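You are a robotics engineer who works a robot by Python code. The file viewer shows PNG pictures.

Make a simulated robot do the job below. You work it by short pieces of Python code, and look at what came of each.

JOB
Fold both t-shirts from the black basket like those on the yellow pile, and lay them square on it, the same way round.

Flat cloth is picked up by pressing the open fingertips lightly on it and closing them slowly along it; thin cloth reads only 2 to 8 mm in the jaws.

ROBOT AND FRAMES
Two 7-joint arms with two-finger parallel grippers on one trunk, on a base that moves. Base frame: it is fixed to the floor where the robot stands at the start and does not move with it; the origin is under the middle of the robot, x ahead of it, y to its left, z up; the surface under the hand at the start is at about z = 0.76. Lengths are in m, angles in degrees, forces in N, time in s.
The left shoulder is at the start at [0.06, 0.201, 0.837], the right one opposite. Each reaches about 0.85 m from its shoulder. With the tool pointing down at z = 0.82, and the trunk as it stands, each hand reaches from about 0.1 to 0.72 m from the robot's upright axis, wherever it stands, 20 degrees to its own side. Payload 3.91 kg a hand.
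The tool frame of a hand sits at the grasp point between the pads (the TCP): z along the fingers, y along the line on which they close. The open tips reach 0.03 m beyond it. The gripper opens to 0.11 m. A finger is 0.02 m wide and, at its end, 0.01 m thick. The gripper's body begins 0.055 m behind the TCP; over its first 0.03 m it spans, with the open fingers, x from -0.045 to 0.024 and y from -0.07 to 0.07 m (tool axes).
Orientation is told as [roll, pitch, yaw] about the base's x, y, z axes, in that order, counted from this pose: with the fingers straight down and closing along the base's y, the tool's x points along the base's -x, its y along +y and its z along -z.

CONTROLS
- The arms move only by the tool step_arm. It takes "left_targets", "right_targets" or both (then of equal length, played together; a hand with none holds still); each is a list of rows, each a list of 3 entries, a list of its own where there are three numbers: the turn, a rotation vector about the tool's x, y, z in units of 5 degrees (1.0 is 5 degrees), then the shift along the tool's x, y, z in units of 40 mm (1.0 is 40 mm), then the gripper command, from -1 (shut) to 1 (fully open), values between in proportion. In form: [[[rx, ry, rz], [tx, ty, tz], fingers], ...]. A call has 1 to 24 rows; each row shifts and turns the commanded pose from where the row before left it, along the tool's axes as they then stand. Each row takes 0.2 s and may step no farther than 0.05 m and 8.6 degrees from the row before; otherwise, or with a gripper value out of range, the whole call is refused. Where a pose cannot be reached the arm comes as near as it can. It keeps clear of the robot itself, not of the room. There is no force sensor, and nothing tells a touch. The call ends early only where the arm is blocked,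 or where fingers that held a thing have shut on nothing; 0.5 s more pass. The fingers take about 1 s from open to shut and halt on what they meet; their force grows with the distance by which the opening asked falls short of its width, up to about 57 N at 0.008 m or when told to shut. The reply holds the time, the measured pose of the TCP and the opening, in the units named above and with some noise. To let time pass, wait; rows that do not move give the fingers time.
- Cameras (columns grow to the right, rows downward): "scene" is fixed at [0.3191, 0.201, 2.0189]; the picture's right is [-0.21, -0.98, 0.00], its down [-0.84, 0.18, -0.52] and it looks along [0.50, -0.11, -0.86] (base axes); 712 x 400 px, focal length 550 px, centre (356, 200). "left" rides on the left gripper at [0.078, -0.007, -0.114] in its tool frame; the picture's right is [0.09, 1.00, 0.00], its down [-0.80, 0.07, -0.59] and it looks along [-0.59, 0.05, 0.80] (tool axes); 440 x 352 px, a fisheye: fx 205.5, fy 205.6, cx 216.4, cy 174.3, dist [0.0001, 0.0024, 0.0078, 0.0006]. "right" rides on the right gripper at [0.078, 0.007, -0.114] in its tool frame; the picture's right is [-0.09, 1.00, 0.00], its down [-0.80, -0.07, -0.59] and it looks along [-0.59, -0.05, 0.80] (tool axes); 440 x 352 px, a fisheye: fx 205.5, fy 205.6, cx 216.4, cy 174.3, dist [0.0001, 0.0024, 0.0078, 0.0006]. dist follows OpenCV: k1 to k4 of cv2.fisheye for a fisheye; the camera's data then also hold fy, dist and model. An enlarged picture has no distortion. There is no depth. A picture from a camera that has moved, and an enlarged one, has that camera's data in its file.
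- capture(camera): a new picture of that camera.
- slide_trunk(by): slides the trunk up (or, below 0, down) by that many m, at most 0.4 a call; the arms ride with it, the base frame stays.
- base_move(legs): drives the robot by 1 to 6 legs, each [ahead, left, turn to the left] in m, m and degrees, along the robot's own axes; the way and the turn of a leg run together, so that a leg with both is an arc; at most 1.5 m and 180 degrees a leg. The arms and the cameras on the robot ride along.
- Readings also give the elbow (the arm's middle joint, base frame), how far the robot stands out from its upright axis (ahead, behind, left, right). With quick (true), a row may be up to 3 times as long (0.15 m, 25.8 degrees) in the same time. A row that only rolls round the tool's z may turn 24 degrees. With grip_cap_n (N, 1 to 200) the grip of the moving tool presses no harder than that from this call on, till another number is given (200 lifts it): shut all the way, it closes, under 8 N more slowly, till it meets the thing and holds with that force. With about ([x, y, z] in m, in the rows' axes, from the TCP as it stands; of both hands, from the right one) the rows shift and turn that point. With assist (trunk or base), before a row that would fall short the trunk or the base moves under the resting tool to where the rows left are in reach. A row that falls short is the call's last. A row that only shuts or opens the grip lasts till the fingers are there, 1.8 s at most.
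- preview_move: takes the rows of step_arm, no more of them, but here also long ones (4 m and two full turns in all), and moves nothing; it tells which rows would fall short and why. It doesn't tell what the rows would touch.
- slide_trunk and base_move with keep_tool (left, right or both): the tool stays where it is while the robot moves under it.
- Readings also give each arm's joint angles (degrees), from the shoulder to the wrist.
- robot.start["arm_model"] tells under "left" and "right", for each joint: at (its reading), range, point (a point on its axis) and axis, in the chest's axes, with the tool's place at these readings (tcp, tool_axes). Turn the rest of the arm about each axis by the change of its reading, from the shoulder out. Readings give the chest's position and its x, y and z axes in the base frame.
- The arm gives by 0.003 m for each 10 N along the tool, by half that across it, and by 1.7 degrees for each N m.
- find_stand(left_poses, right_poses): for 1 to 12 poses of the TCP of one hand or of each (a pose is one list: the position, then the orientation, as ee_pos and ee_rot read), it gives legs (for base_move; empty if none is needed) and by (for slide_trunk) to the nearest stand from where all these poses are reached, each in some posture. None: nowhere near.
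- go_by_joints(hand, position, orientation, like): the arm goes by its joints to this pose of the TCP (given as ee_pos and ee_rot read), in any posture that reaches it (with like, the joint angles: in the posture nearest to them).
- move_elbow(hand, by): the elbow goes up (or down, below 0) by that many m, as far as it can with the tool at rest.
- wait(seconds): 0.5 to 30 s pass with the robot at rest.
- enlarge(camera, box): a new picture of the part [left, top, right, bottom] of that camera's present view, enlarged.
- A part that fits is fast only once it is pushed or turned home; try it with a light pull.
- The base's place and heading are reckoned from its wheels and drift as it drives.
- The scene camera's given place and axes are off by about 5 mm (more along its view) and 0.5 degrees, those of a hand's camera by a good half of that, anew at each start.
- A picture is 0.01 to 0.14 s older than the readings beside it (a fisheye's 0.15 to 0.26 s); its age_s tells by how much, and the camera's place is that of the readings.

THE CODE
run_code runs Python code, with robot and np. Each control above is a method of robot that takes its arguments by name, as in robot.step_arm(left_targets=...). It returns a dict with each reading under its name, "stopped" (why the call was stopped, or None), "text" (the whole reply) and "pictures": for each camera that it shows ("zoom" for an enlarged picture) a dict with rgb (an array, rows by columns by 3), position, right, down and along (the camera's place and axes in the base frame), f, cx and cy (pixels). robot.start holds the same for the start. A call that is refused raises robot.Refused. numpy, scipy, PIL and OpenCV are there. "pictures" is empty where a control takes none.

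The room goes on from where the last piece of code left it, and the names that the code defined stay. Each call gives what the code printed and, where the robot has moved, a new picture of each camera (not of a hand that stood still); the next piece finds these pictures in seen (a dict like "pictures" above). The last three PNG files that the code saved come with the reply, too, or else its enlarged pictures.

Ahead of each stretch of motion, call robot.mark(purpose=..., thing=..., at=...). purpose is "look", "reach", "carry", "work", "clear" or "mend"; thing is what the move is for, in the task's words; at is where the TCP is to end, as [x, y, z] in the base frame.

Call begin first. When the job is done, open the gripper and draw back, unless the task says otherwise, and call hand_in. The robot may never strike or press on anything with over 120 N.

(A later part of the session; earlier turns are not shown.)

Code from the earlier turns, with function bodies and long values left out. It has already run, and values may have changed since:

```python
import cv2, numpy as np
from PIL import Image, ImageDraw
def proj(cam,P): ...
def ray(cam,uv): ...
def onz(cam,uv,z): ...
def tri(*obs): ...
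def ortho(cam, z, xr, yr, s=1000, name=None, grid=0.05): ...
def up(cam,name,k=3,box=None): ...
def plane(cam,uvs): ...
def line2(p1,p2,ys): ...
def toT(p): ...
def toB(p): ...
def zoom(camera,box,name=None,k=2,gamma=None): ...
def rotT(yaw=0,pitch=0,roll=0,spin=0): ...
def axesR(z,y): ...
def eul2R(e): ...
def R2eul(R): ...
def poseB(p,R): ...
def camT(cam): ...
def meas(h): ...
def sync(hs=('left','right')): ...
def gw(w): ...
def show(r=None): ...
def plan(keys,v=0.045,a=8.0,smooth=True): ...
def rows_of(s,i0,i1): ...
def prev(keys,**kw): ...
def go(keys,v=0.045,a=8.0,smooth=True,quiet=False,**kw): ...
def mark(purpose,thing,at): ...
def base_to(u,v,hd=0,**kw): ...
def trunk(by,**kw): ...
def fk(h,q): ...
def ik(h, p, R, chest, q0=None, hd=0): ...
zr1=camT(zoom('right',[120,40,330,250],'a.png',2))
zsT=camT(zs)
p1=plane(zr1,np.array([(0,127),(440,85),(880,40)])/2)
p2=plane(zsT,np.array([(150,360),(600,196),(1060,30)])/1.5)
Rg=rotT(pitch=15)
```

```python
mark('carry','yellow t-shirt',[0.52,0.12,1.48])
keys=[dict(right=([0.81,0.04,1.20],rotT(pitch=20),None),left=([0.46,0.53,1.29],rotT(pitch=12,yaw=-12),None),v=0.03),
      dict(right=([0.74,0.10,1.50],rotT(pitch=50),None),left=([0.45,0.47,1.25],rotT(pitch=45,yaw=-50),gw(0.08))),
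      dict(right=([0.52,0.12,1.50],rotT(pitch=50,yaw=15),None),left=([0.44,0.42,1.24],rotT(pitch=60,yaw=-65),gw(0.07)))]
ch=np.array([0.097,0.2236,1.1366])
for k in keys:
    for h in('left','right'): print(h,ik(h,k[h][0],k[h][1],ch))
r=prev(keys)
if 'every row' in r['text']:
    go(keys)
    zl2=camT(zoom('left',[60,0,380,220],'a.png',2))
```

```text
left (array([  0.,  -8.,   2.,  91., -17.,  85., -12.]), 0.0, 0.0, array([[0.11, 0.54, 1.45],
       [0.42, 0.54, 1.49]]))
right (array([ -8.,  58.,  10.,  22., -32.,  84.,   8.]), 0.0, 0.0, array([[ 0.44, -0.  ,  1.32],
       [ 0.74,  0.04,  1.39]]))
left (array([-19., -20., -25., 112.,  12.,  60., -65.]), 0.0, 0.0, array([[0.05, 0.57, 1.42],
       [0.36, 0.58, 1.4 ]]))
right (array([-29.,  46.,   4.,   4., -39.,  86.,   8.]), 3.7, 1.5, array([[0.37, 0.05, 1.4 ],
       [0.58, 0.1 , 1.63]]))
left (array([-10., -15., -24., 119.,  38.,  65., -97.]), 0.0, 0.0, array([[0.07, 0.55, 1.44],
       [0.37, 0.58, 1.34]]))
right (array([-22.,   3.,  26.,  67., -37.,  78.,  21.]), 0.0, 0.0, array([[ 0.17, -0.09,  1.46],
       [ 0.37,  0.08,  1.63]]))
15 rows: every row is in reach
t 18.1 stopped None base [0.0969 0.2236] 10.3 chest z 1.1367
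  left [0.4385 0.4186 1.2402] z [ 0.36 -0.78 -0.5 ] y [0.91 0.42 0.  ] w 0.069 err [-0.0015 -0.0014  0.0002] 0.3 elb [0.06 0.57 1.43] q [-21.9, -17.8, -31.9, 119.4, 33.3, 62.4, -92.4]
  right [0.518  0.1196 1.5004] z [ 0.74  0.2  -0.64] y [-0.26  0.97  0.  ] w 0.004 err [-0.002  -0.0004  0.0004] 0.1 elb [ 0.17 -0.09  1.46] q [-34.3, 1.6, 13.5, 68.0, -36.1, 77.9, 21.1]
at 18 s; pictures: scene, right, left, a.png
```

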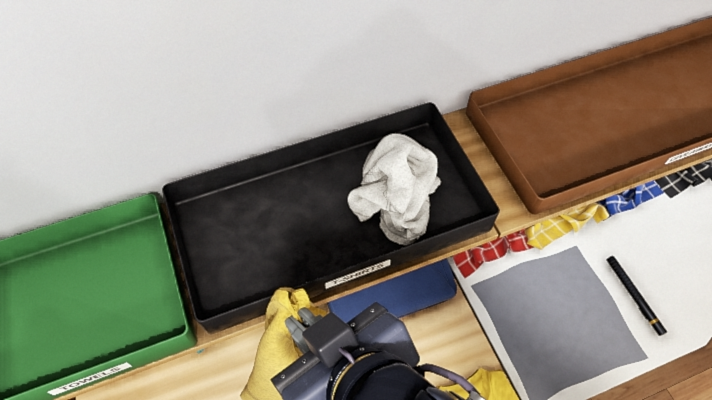

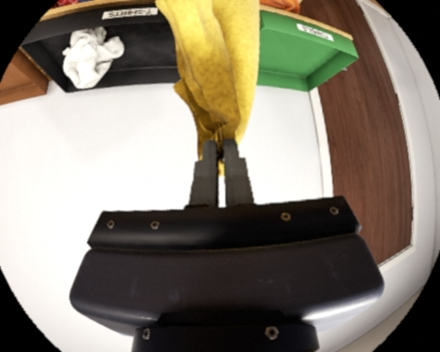

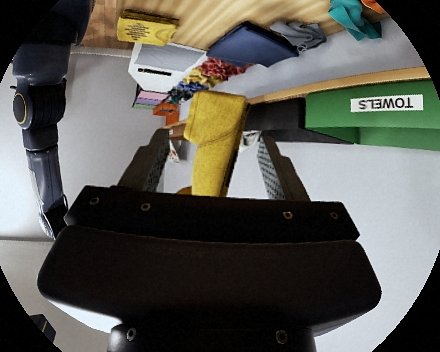

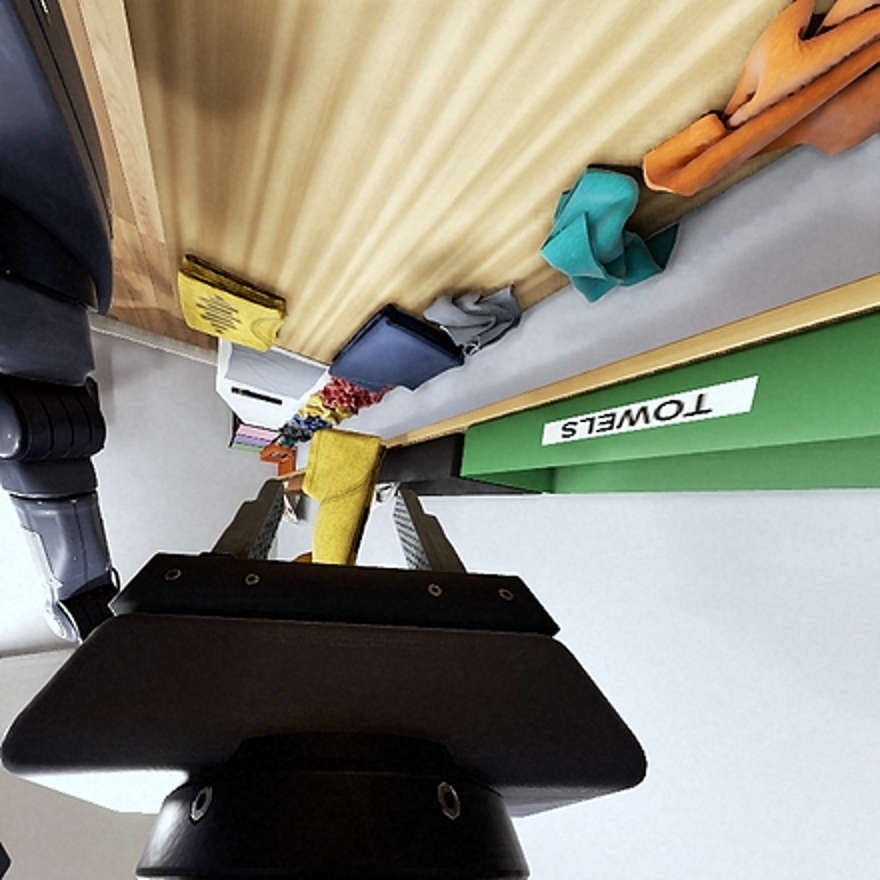

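```python
def upright(cam,name=None,k=2,gamma=None,target=None,f=None,size=None):
    """virtual pinhole view with world-up, centred on the picture's middle or a target"""
    H,W=cam['rgb'].shape[:2]
    al=ray(cam,(W/2,H/2)) if target is None else (np.array(target)-cam['position'])/np.linalg.norm(np.array(target)-cam['position'])
    upv=np.array([0,0,1.]) if abs(al[2])<0.93 else np.array([1.,0,0])
    rt=np.cross(al,upv);rt/=np.linalg.norm(rt);dn=np.cross(al,rt)
    if f is None: f=k*cam['f']/max(al@cam['along'],0.3)**1.2
    w,h=size or (int(W*k),int(H*k))
    X,Y=np.meshgrid((np.arange(w)-w/2)/f,(np.arange(h)-h/2)/f)
    uv=proj(cam,cam['position']+X[...,None]*rt+Y[...,None]*dn+al).astype(np.float32)
    im=cv2.remap(np.ascontiguousarray(cam['rgb']),uv[...,0],uv[...,1],cv2.INTER_CUBIC)
    if gamma: im=(255*(im/255.)**gamma).astype(np.uint8)
    if name: Image.fromarray(im).save(name)
    return dict(position=cam['position'],right=rt,down=dn,along=al,f=f,cx=w/2,cy=h/2,rgb=im)
def Zm(camera,box): return camT(zoom(camera,box))
a1=upright(Zm('left',[160,80,280,200]),'a.png')
a2=upright(Zm('right',[150,0,290,150]),'b.png')
a3=camT(zoom('scene',[200,270,400,400],'c.png',1.5))
```

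```text
at 22 s; pictures: a.png, b.png, c.png
```

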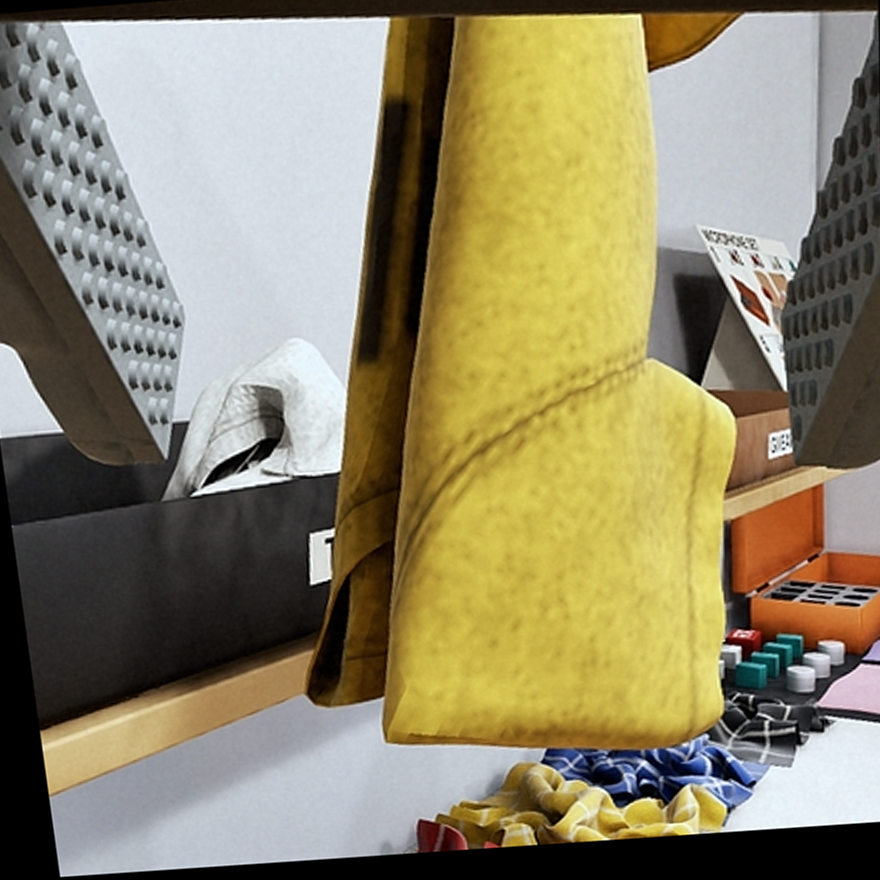

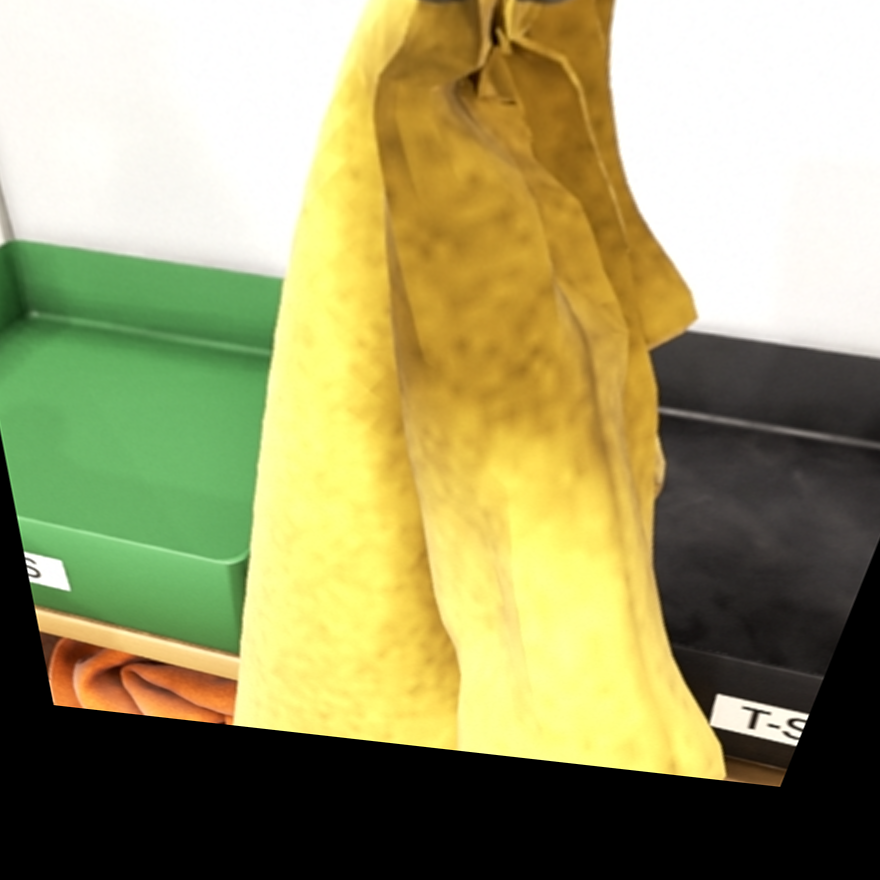

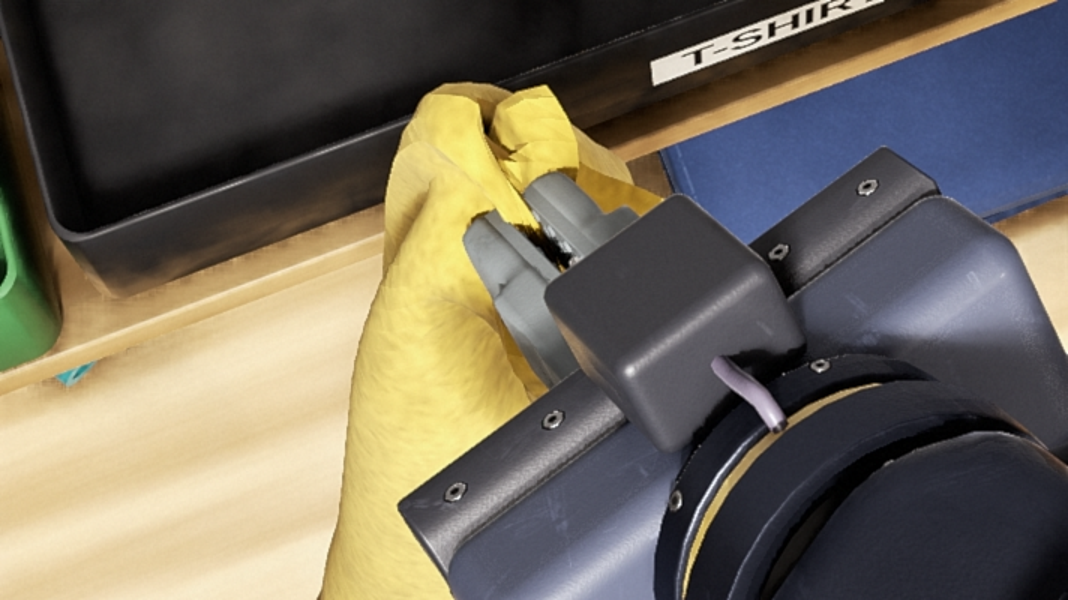

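```python
def onv(cam,uv,v):
    d=ray(cam,uv); return cam['position']+d*(v-cam['position'][1])/d[1]
def onu(cam,uv,u):
    d=ray(cam,uv); return cam['position']+d*(u-cam['position'][0])/d[0]
for uv in[(385,742),(690,745),(650,358),(310,700),(700,40),(550,15)]:
    print(uv,onv(a1,uv,0.17),onv(a1,uv,0.12))
b1=upright(Zm('right',[150,0,420,150]),'a.png',k=2)
b2=upright(Zm('right',[160,60,260,160]),'b.png',k=2,gamma=1.3)
b3=upright(Zm('left',[150,160,230,220]),'c.png',k=1.5)
```

```text
(385, 742) [0.5916 0.17   1.0994] [0.621  0.12   1.0817]
(690, 745) [0.4921 0.17   1.1129] [0.508 0.12  1.097]
(650, 358) [0.5053 0.17   1.2216] [0.523  0.12   1.2204]
(310, 700) [0.6198 0.17   1.1093] [0.653  0.12   1.0929]
(700, 40) [0.4922 0.17   1.3076] [0.5082 0.12   1.318 ]
(550, 15) [0.5364 0.17   1.3187] [0.5583 0.12   1.3307]
at 22 s; pictures: a.png, b.png, c.png
```

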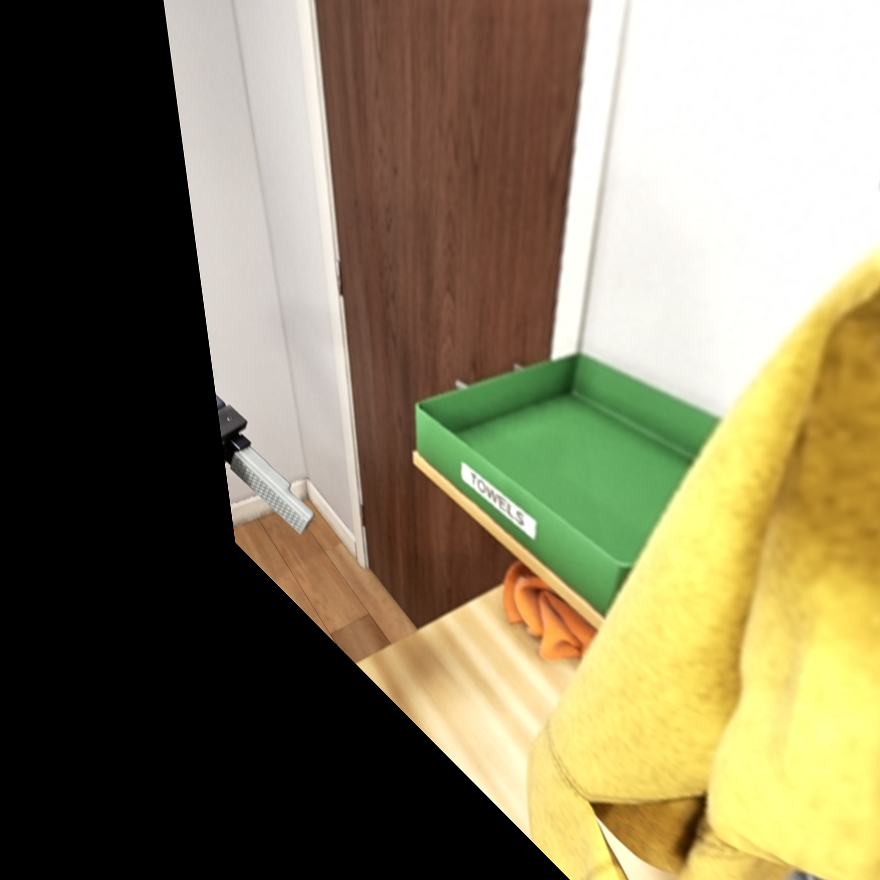

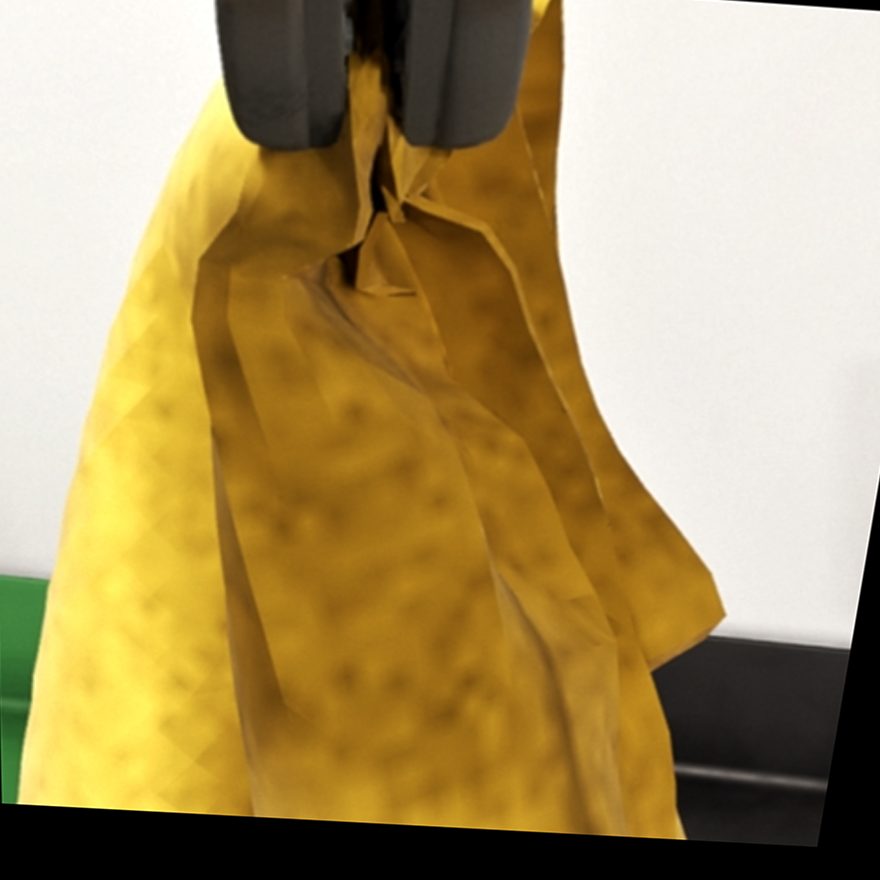

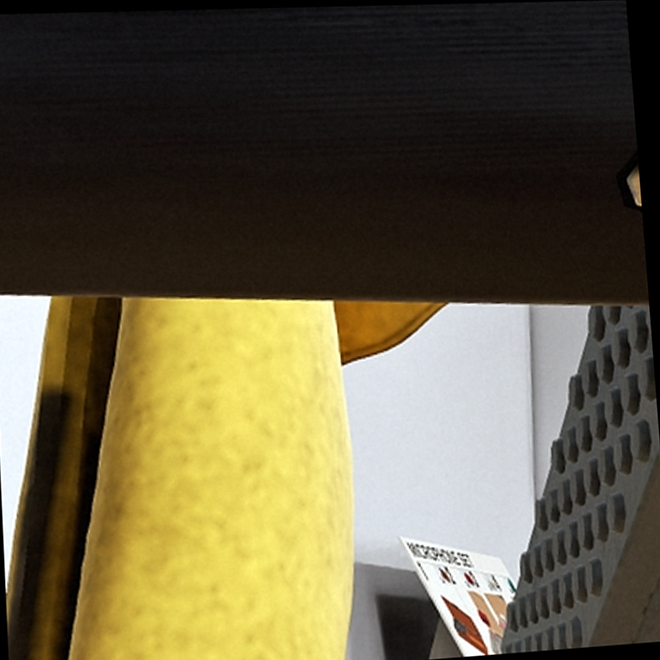

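```python
mark('carry','yellow t-shirt',[0.52,0.14,1.33])
go([dict(right=([0.52,0.14,1.33],rotT(pitch=35,yaw=15),None))],v=0.035)
b1=upright(Zm('right',[130,0,310,180]),'a.png',k=2)
b2=upright(Zm('left',[140,50,290,200]),'b.png',k=2)
```

```text
t 24.1 stopped None base [0.0969 0.2236] 10.3 chest z 1.1367
  left [0.4386 0.4189 1.2408] z [ 0.36 -0.78 -0.5 ] y [0.91 0.42 0.  ] w 0.069 err [-0.0014 -0.0011  0.0008] 0.3 elb [0.06 0.57 1.43] q [-21.8, -17.9, -31.9, 119.3, 33.2, 62.5, -92.3]
  right [0.5187 0.1393 1.3313] z [ 0.56  0.15 -0.82] y [-0.26  0.97  0.  ] w 0.004 err [-0.0013 -0.0007  0.0013] 0.4 elb [ 0.17 -0.09  1.46] q [-29.9, 1.0, 10.2, 93.9, -30.9, 66.0, 27.4]
at 24 s; pictures: scene, right, a.png, b.png
```

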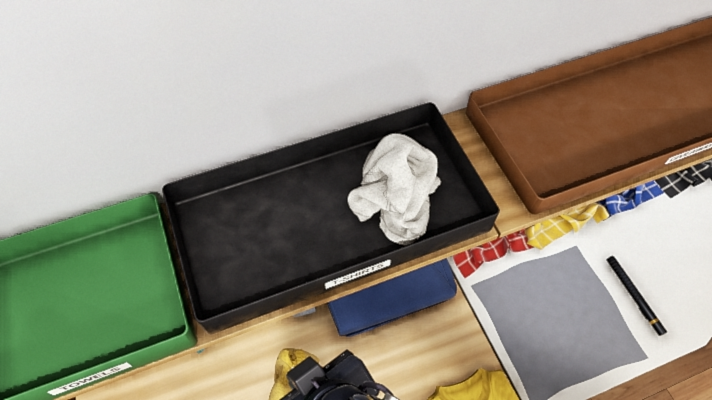

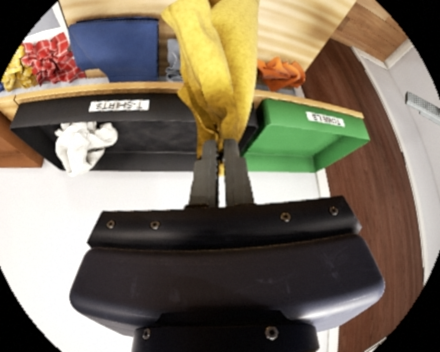

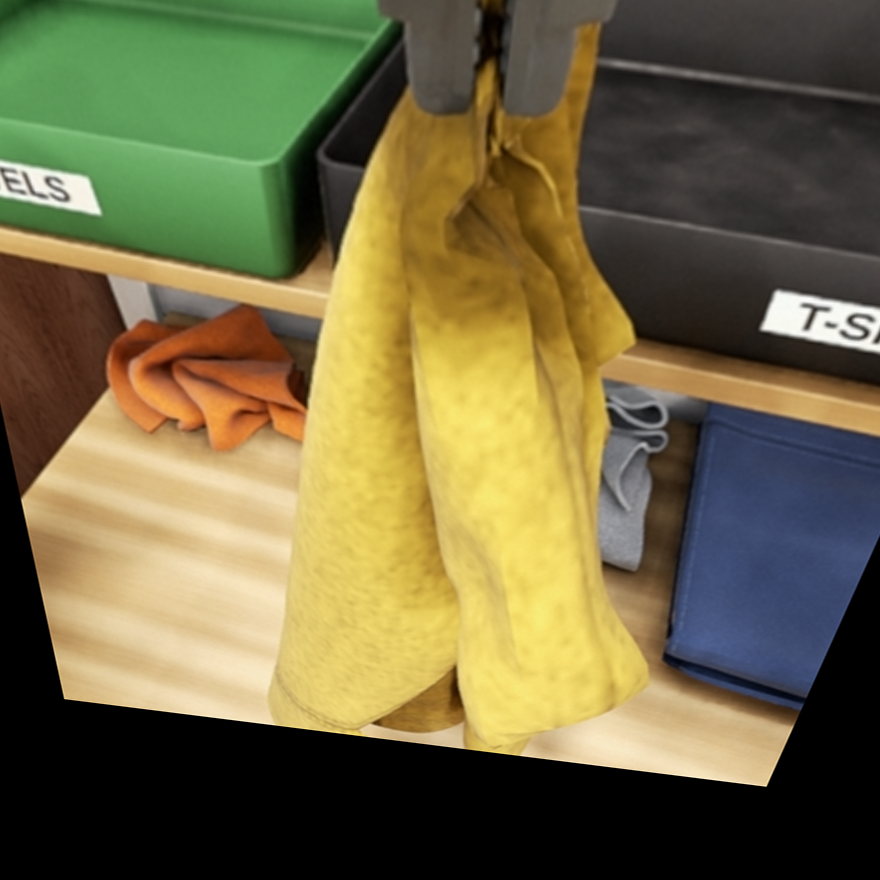

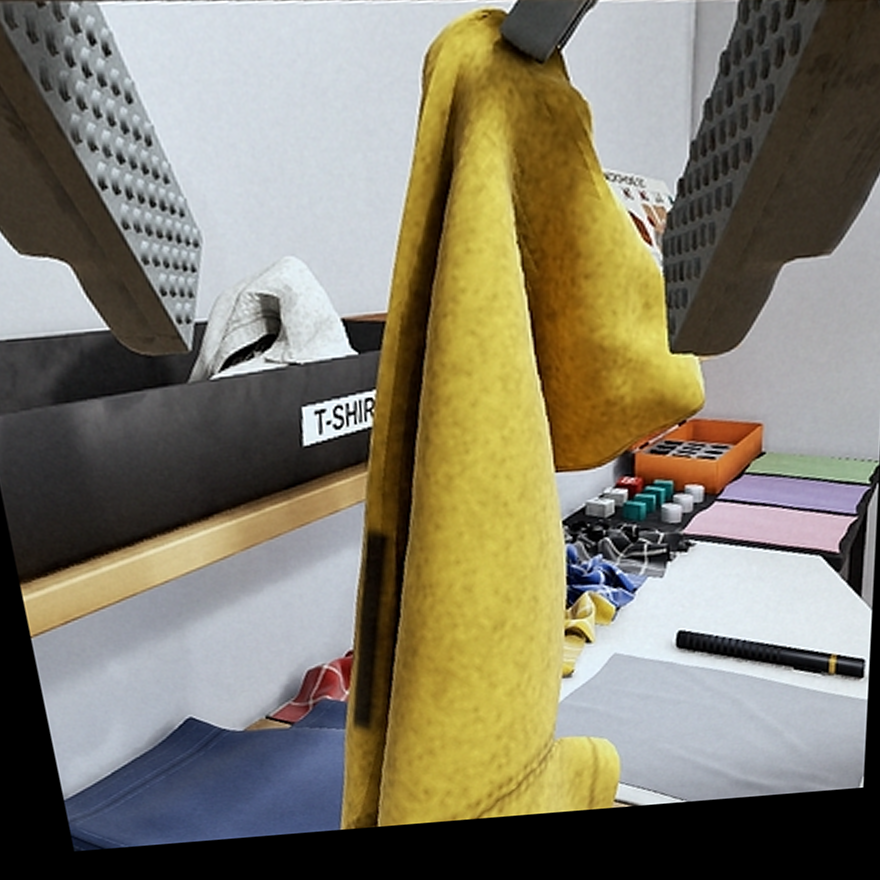

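```python
print(tri((b1,(650,682)),(b2,(703,408))))
print(tri((b1,(480,735)),(b2,(565,470))))
print('armpit',tri((b1,(360,728)),(b2,(557,738))))
c1=upright(Zm('right',[150,0,260,75]),'a.png',k=2,gamma=1.3)
c2=upright(Zm('left',[160,105,225,170]),'b.png',k=2,gamma=0.9)
```

```text
(array([0.4827, 0.086 , 1.1682]), [0.01462036762165596, 0.01462036762165588])
(array([0.5008, 0.1324, 1.1346]), [0.014792903141616234, 0.014792903141616263])
armpit (array([0.5038, 0.1808, 1.0458]), [0.004477835829079545, 0.004477835829079586])
at 24 s; pictures: a.png, b.png
```

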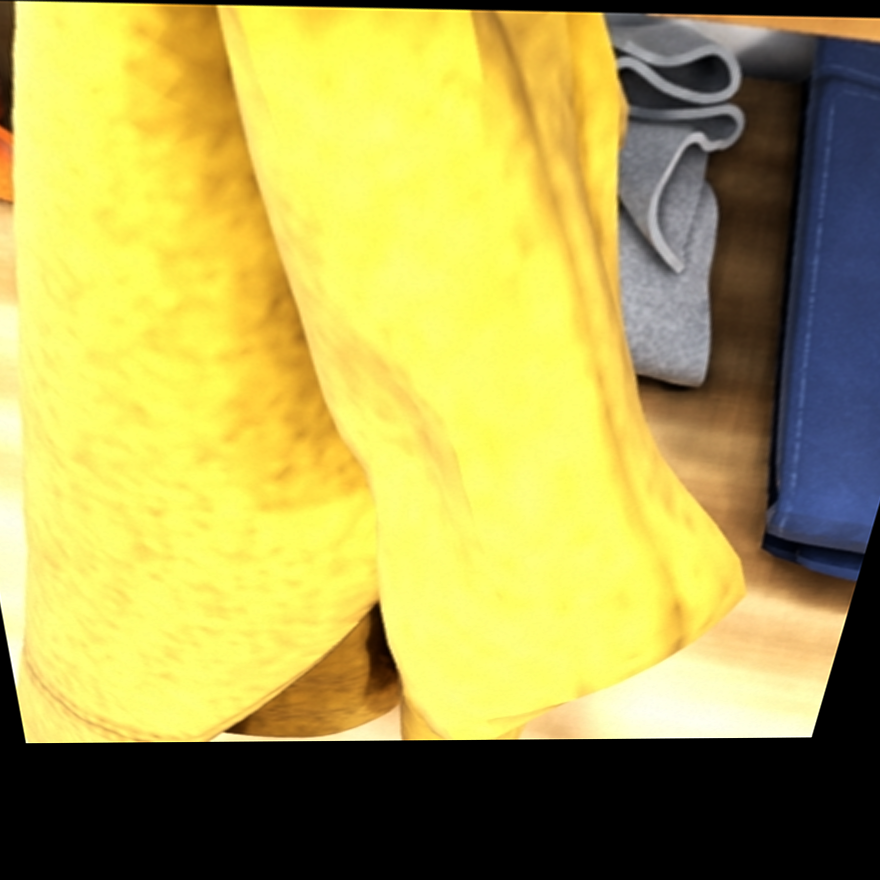

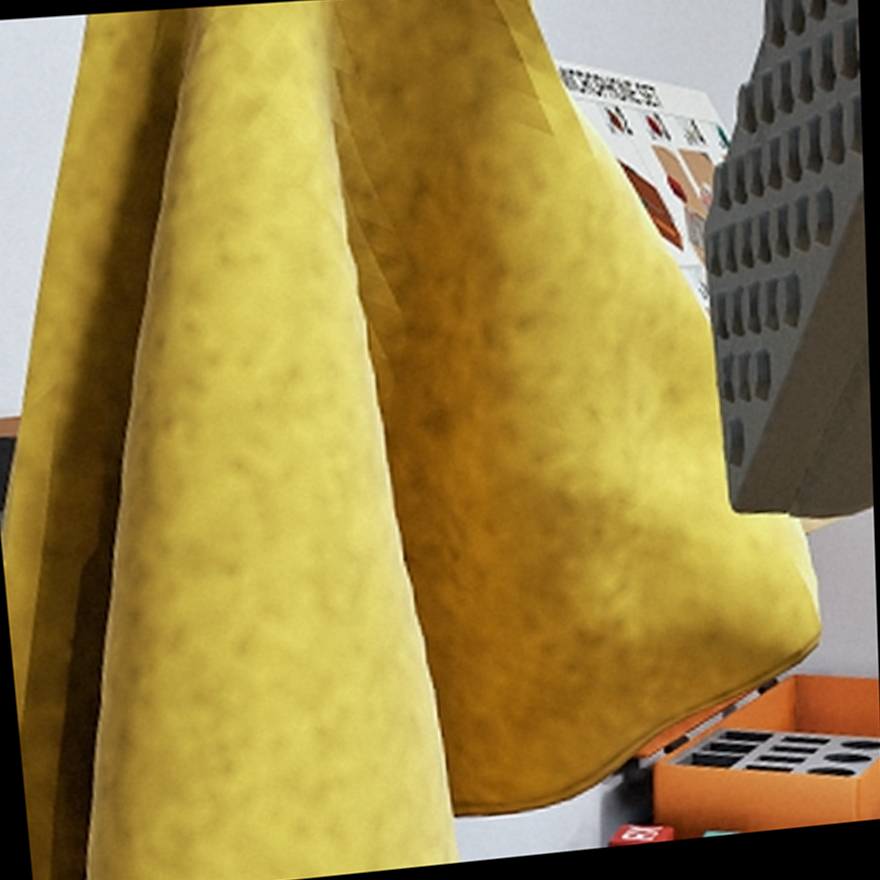

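```python
for uv in[(420,725),(450,738),(490,738)]: print(uv,tri((c1,uv),(c2,(820,640))))
for z in(1.15,1.16,1.17,1.18,1.19): print(onz(c1,(745,595),z))
p,R=meas('right'); print('tip',p+0.025*R[:,2])
for z in(1.16,1.18,1.2,1.22,1.24): print('other',onz(b1,(635,340),z))
for sp in(-60,-90,-120):
    print(sp,ik('right',[0.50,0.16,1.33],rotT(pitch=15,yaw=15,spin=sp),ch))
```

```text
(420, 725) (array([0.4655, 0.1273, 1.1713]), [0.005092867409487525, 0.005092867409487583])
(450, 738) (array([0.4656, 0.1233, 1.1704]), [0.004270604090013807, 0.004270604090013633])
(490, 738) (array([0.4667, 0.1182, 1.1697]), [0.004285929950323587, 0.004285929950323712])
[0.5075 0.0844 1.15  ]
[0.5024 0.0857 1.16  ]
[0.4973 0.0869 1.17  ]
[0.4922 0.0882 1.18  ]
[0.4871 0.0894 1.19  ]
tip [0.5326 0.143  1.3109]
other [0.6411 0.1093 1.16  ]
other [0.6182 0.1096 1.18  ]
other [0.5952 0.1099 1.2   ]
other [0.5723 0.1103 1.22  ]
other [0.5493 0.1106 1.24  ]
-60 (array([-36.,  13.,   5.,  78., -23.,  89.,  84.]), 0.0, 0.0, array([[ 0.22, -0.05,  1.46],
       [ 0.45,  0.15,  1.53]]))
-90 (array([-39.,  13.,   2.,  78., -22.,  88., 114.]), 0.0, 0.0, array([[ 0.21, -0.05,  1.46],
       [ 0.45,  0.15,  1.53]]))
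-120 (array([-41.,  13.,  -1.,  78., -21.,  88., 143.]), 0.0, 0.0, array([[ 0.21, -0.05,  1.46],
       [ 0.45,  0.15,  1.53]]))
at 24 s; pictures: none, as the robot has not moved
```

```python
mark('reach','hem corner of the yellow t-shirt',[0.51,0.19,1.19])
keys=[dict(right=([0.48,0.145,1.34],rotT(pitch=8,spin=75),None),left=([0.46,0.39,1.22],rotT(pitch=72,yaw=-72),None)),
      dict(right=([0.45,0.14,1.34],rotT(pitch=0,spin=172),None),left=([0.485,0.33,1.20],rotT(pitch=82,yaw=-80),gw(0.06)))]
r=prev(keys)
if 'every row' in r['text']:
    go(keys)
```

```text
22 rows: every row is in reach
t 29.8 stopped None base [0.0969 0.2236] 10.3 chest z 1.1367
  left [0.4836 0.3291 1.2004] z [ 0.17 -0.97 -0.14] y [ 0.98  0.18 -0.  ] w 0.06 err [-0.0014 -0.0009  0.0004] 0.2 elb [0.23 0.51 1.46] q [-24.3, 14.0, -41.6, 121.3, 72.8, 81.4, -136.0]
  right [0.4485 0.1388 1.3407] z [ 0.  0. -1.] y [-0.14 -0.99 -0.01] w 0.0039 err [-0.0015 -0.0012  0.0007] 0.4 elb [ 0.23 -0.07  1.46] q [-20.8, 12.2, 25.2, 76.1, -19.7, 106.5, -128.8]
at 30 s; pictures: scene, right, left
```

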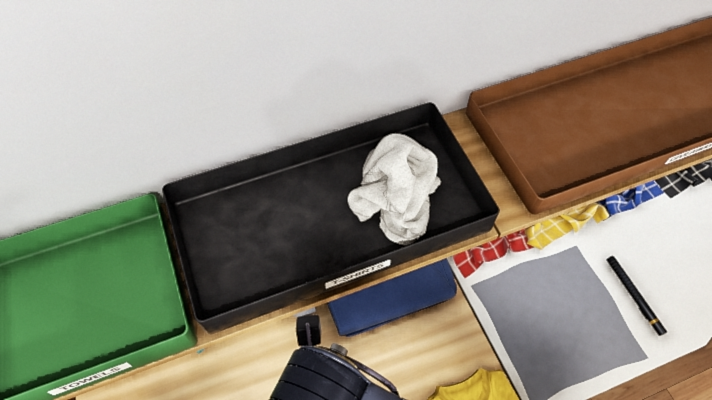

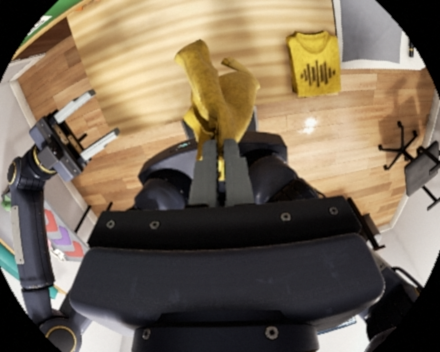

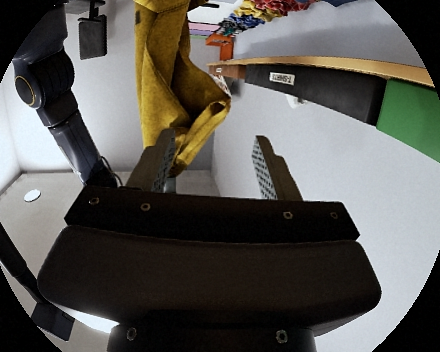

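```python
b1=upright(Zm('right',[130,0,310,180]),'a.png',k=2)
b2=upright(Zm('left',[140,50,290,200]),'b.png',k=2)
```

```text
at 31 s; pictures: a.png, b.png
```

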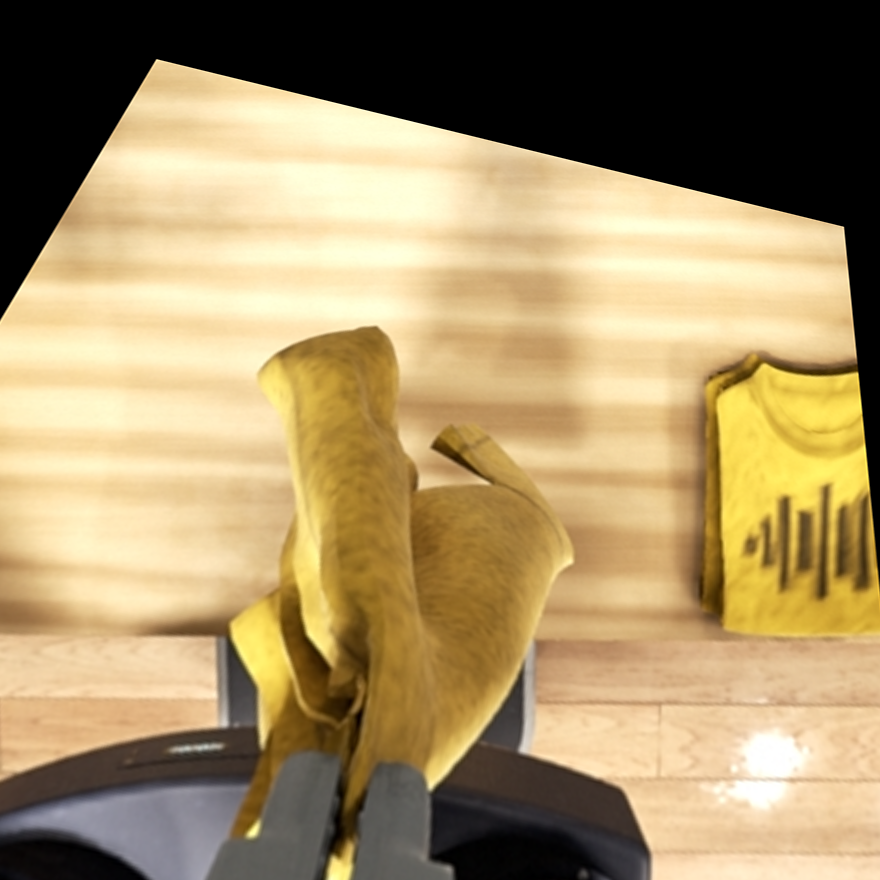

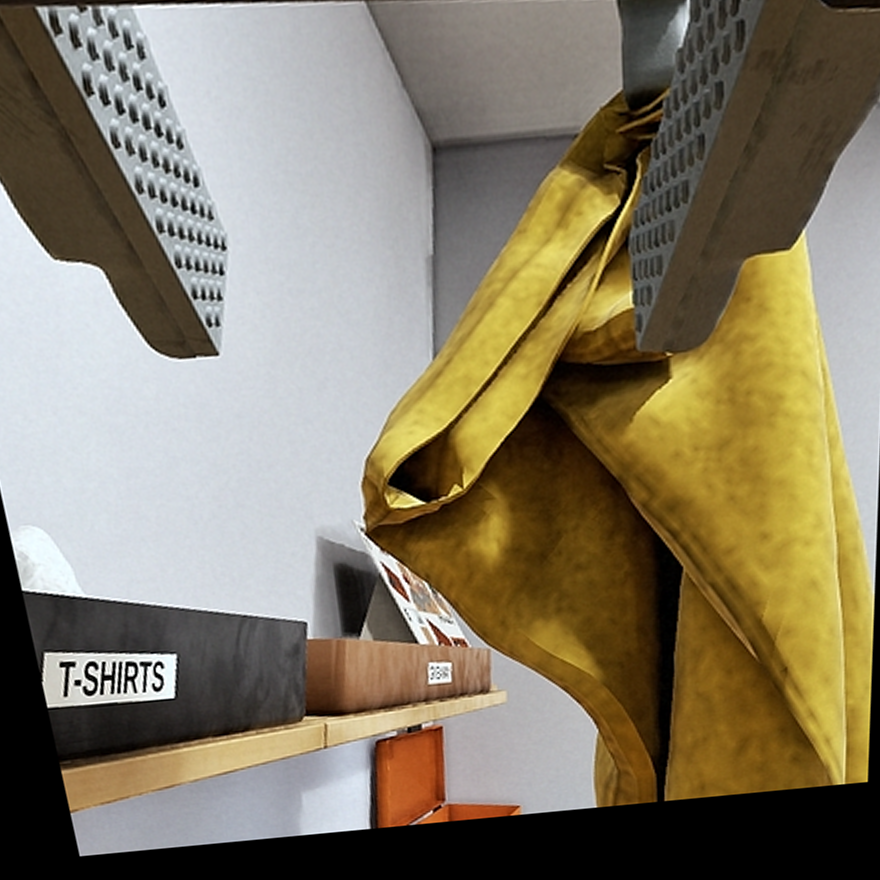

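```python
c1=upright(Zm('right',[165,30,225,90]),'a.png',k=1.6)
c2=upright(Zm('left',[180,85,245,150]),'b.png',k=1.8,gamma=0.8)
for a,b in[((258,376),(385,505)),((258,376),(465,492)),((258,376),(365,480)),((378,327),(368,530))]: print(tri((b1,a),(b2,b)))
```

```text
(array([0.5213, 0.1811, 1.1787]), [0.001677864392060725, 0.0016778643920606659])
(array([0.5111, 0.1782, 1.1826]), [0.00884377754928282, 0.008843777549282991])
(array([0.5242, 0.1805, 1.1854]), [0.004500280587702473, 0.0045002805877026875])
(array([0.537 , 0.1416, 1.1771]), [0.0013269065877580955, 0.0013269065877580327])
at 31 s; pictures: a.png, b.png
```

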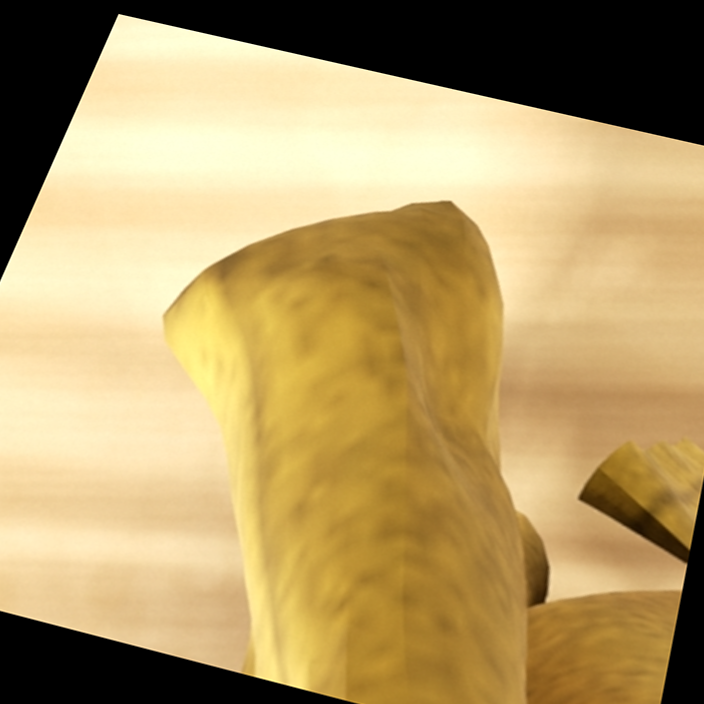

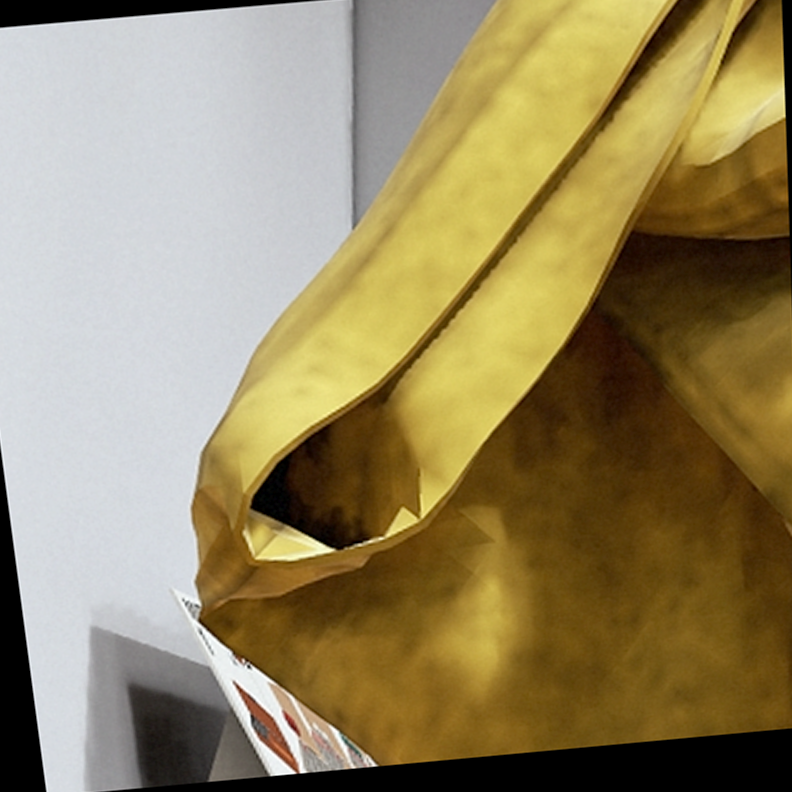

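```python
Rl=axesR([0.28,-0.95,-0.1],[0.87,0.22,0.42])
pg=np.array([0.513,0.184,1.190])
mark('reach','hem corner of the yellow t-shirt',pg)
keys=[dict(left=(pg-0.06*Rl[:,2],Rl,gw(0.055)),v=0.035),dict(left=(pg,Rl,None),v=0.022)]
print(ik('left',pg,Rl,ch))
go(keys)
c1=upright(Zm('right',[140,10,250,120]),'a.png',k=1.6)
c2=camT(zoom('left',[160,90,280,210],'b.png',1.6,0.8))
```

```text
(array([ -42.,   27.,  -35.,  123.,  105.,   66., -170.]), 0.0, 0.0, array([[0.27, 0.43, 1.46],
       [0.46, 0.38, 1.21]]))
t 33.7 stopped None base [0.0969 0.2236] 10.3 chest z 1.1365
  left [0.5113 0.1837 1.1908] z [ 0.28 -0.95 -0.1 ] y [0.88 0.22 0.42] w 0.054 err [-0.0017 -0.0003  0.0008] 0.1 elb [0.27 0.45 1.46] q [-38.4, 24.5, -29.3, 124.1, 104.6, 62.7, -171.2]
  right [0.4485 0.1383 1.3407] z [ 0.    0.01 -1.  ] y [-0.14 -0.99 -0.01] w 0.0039 err [-0.0015 -0.0017  0.0007] 0.5 elb [ 0.23 -0.07  1.46] q [-20.9, 12.2, 25.3, 76.0, -19.6, 106.5, -128.8]
at 34 s; pictures: scene, left, a.png, b.png
```

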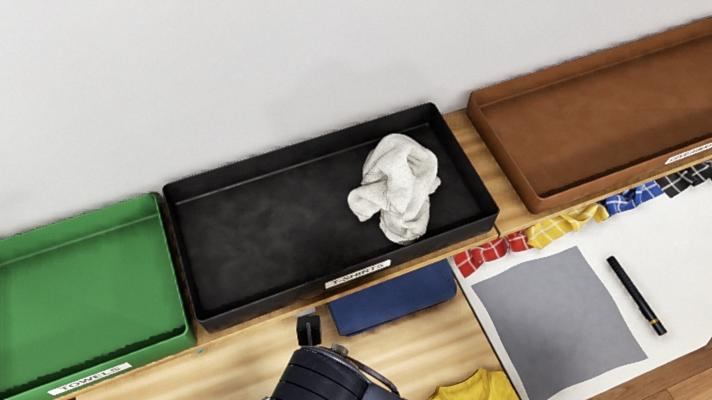

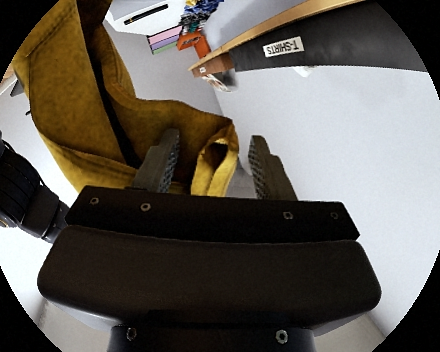

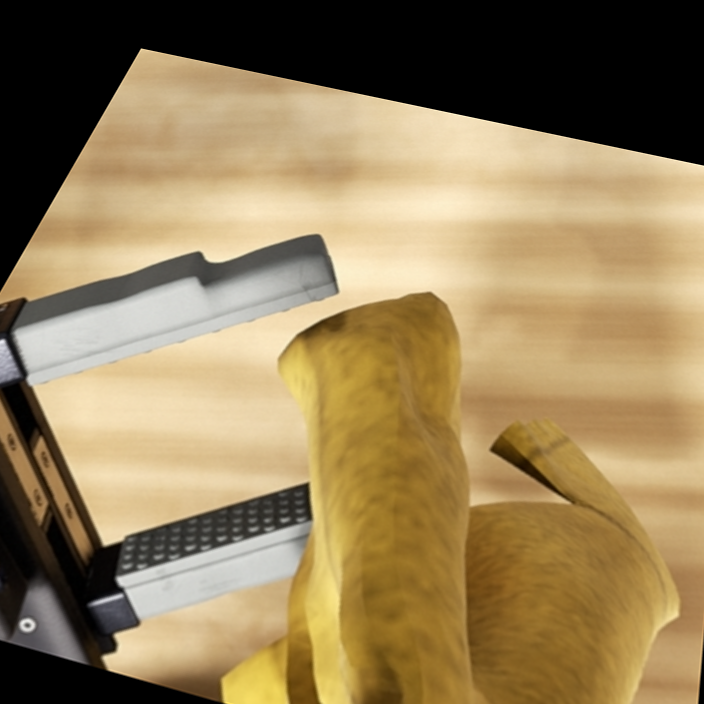

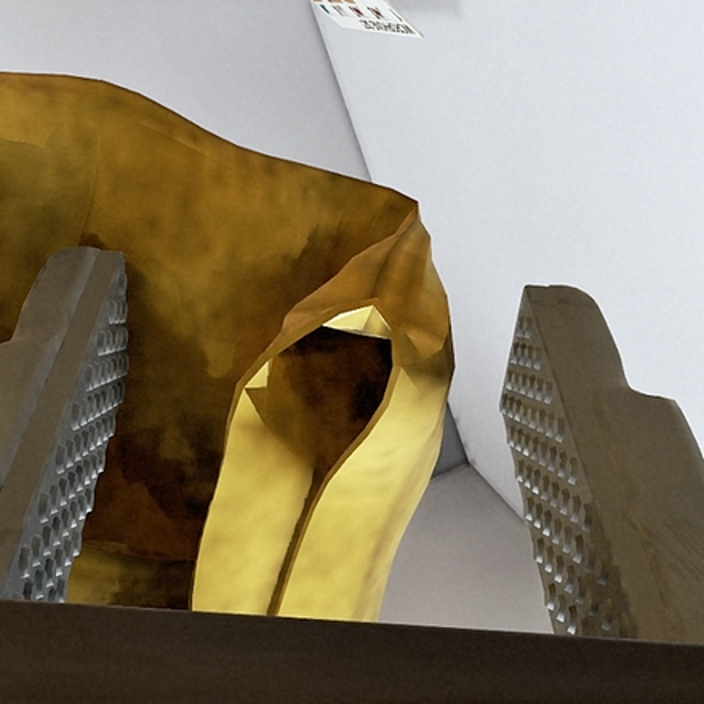

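```python
go([dict(left=(pg+0.004*Rl[:,2]+0.003*Rl[:,1],Rl,gw(0.04)),n=1),dict(left=(None,None,-1),n=3),dict(left=(None,None,-1),n=2)],smooth=False)
c1=upright(Zm('right',[140,10,250,120]),'a.png',k=1.3)
keys=[dict(right=([0.45,0.135,1.345],None,gw(0.05)),n=3),
      dict(right=([0.45,0.04,1.35],rotT(yaw=90,pitch=15,spin=45),gw(0.06)),left=([0.51,0.22,1.25],rotT(yaw=-80,pitch=70),None)),
      dict(right=([0.48,-0.02,1.22],rotT(yaw=80,pitch=75),None),left=([0.50,0.27,1.44],rotT(yaw=-80,pitch=45),None))]
for k in keys[1:]:
    for h in('left','right'): print(h,ik(h,k[h][0],k[h][1],ch))
r=prev(keys)
```

```text
t 41.3 stopped None base [0.0969 0.2236] 10.3 chest z 1.1365
  left [0.5154 0.1802 1.191 ] z [ 0.28 -0.95 -0.1 ] y [0.88 0.22 0.42] w 0.0025 err [-0.0014 -0.0006  0.0001] 0.1 elb [0.27 0.45 1.46] q [-38.4, 25.3, -29.0, 123.1, 105.0, 62.7, -171.0]
  right [0.4485 0.1383 1.3407] z [ 0.    0.01 -1.  ] y [-0.14 -0.99 -0.01] w 0.0039 err [-0.0015 -0.0017  0.0007] 0.5 elb [ 0.23 -0.07  1.46] q [-20.9, 12.2, 25.3, 76.0, -19.7, 106.5, -128.8]
left (array([ -47.,   14.,  -39.,  111.,   70.,   59., -111.]), 0.0, 0.0, array([[0.21, 0.48, 1.47],
       [0.48, 0.41, 1.32]]))
right (array([  -8.,    1.,   13.,   78.,   -5.,  103., -115.]), 0.0, 0.0, array([[ 0.16, -0.09,  1.45],
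       [ 0.45, -0.01,  1.55]]))
left (array([-79.,  27., -88.,  64.,  54., 102., -71.]), 0.0, 0.0, array([[0.19, 0.39, 1.47],
       [0.47, 0.41, 1.58]]))
right (array([  23.,    9.,   -9.,  105.,   52.,   92., -125.]), 0.0, 0.0, array([[ 0.2 , -0.11,  1.44],
       [ 0.45, -0.22,  1.27]]))
18 rows: every row is in reach
at 42 s; pictures: scene, left, a.png
```

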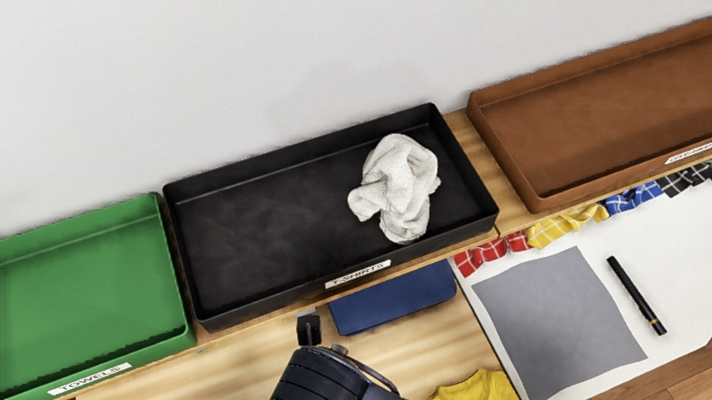

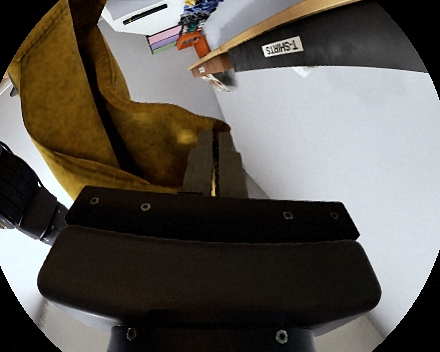

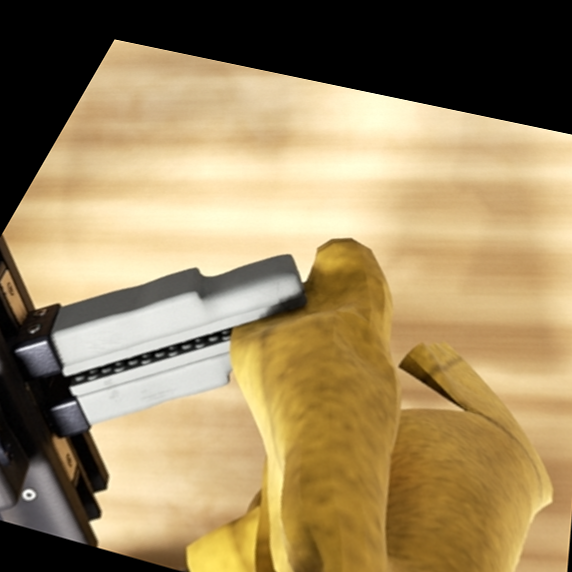

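```python
mark('work','yellow t-shirt: open it out by its hem corners',[0.48,-0.02,1.22])
keys=[dict(left=([0.50,0.26,1.30],rotT(yaw=-80,pitch=68),None),right=([0.45,0.135,1.34],None,-1)),
      dict(right=([0.45,0.13,1.35],None,gw(0.05)),left=([0.50,0.27,1.34],rotT(yaw=-80,pitch=62),None),n=3),
      dict(right=([0.45,0.04,1.36],rotT(yaw=90,pitch=15,spin=45),gw(0.06)),left=([0.50,0.27,1.41],rotT(yaw=-80,pitch=52),None)),
      dict(right=([0.48,-0.02,1.22],rotT(yaw=80,pitch=72),None),left=([0.50,0.27,1.44],rotT(yaw=-80,pitch=45),None))]
go(keys)
```

```text
t 46.7 stopped None base [0.0969 0.2236] 10.3 chest z 1.1365
  left [0.4986 0.2687 1.4409] z [ 0.13 -0.69 -0.71] y [0.98 0.18 0.  ] w 0.0025 err [-0.0014 -0.0013  0.0009] 0.3 elb [0.2  0.5  1.46] q [-50.7, 10.1, -28.4, 65.3, 23.9, 88.6, -55.0]
  right [ 0.4787 -0.0222  1.2202] z [ 0.17  0.94 -0.31] y [-0.98  0.17 -0.  ] w 0.0603 err [-0.0013 -0.0022  0.0002] 0.2 elb [ 0.2  -0.11  1.45] q [20.1, 7.1, -12.5, 104.9, 49.6, 92.0, -124.3]
at 47 s; pictures: scene, right, left
```

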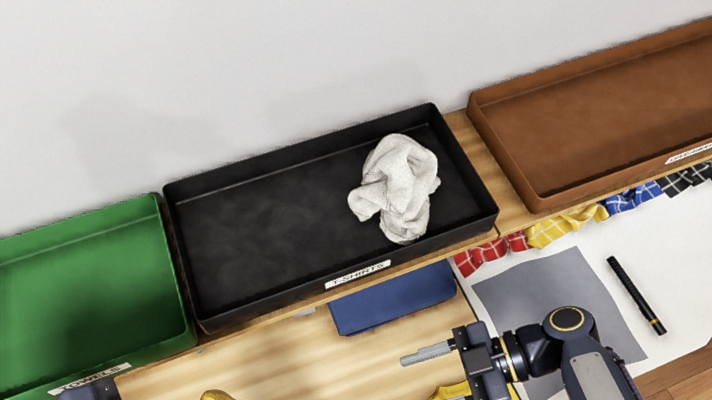

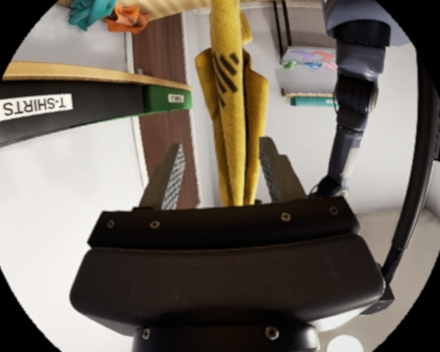

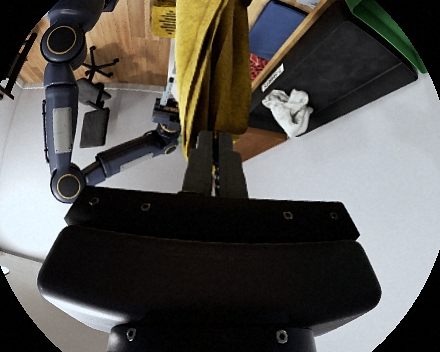

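```python
b1=upright(Zm('right',[130,30,300,200]),'a.png',k=2)
b2=upright(Zm('left',[130,0,310,180]),'b.png',k=2)
```

```text
at 48 s; pictures: a.png, b.png
```

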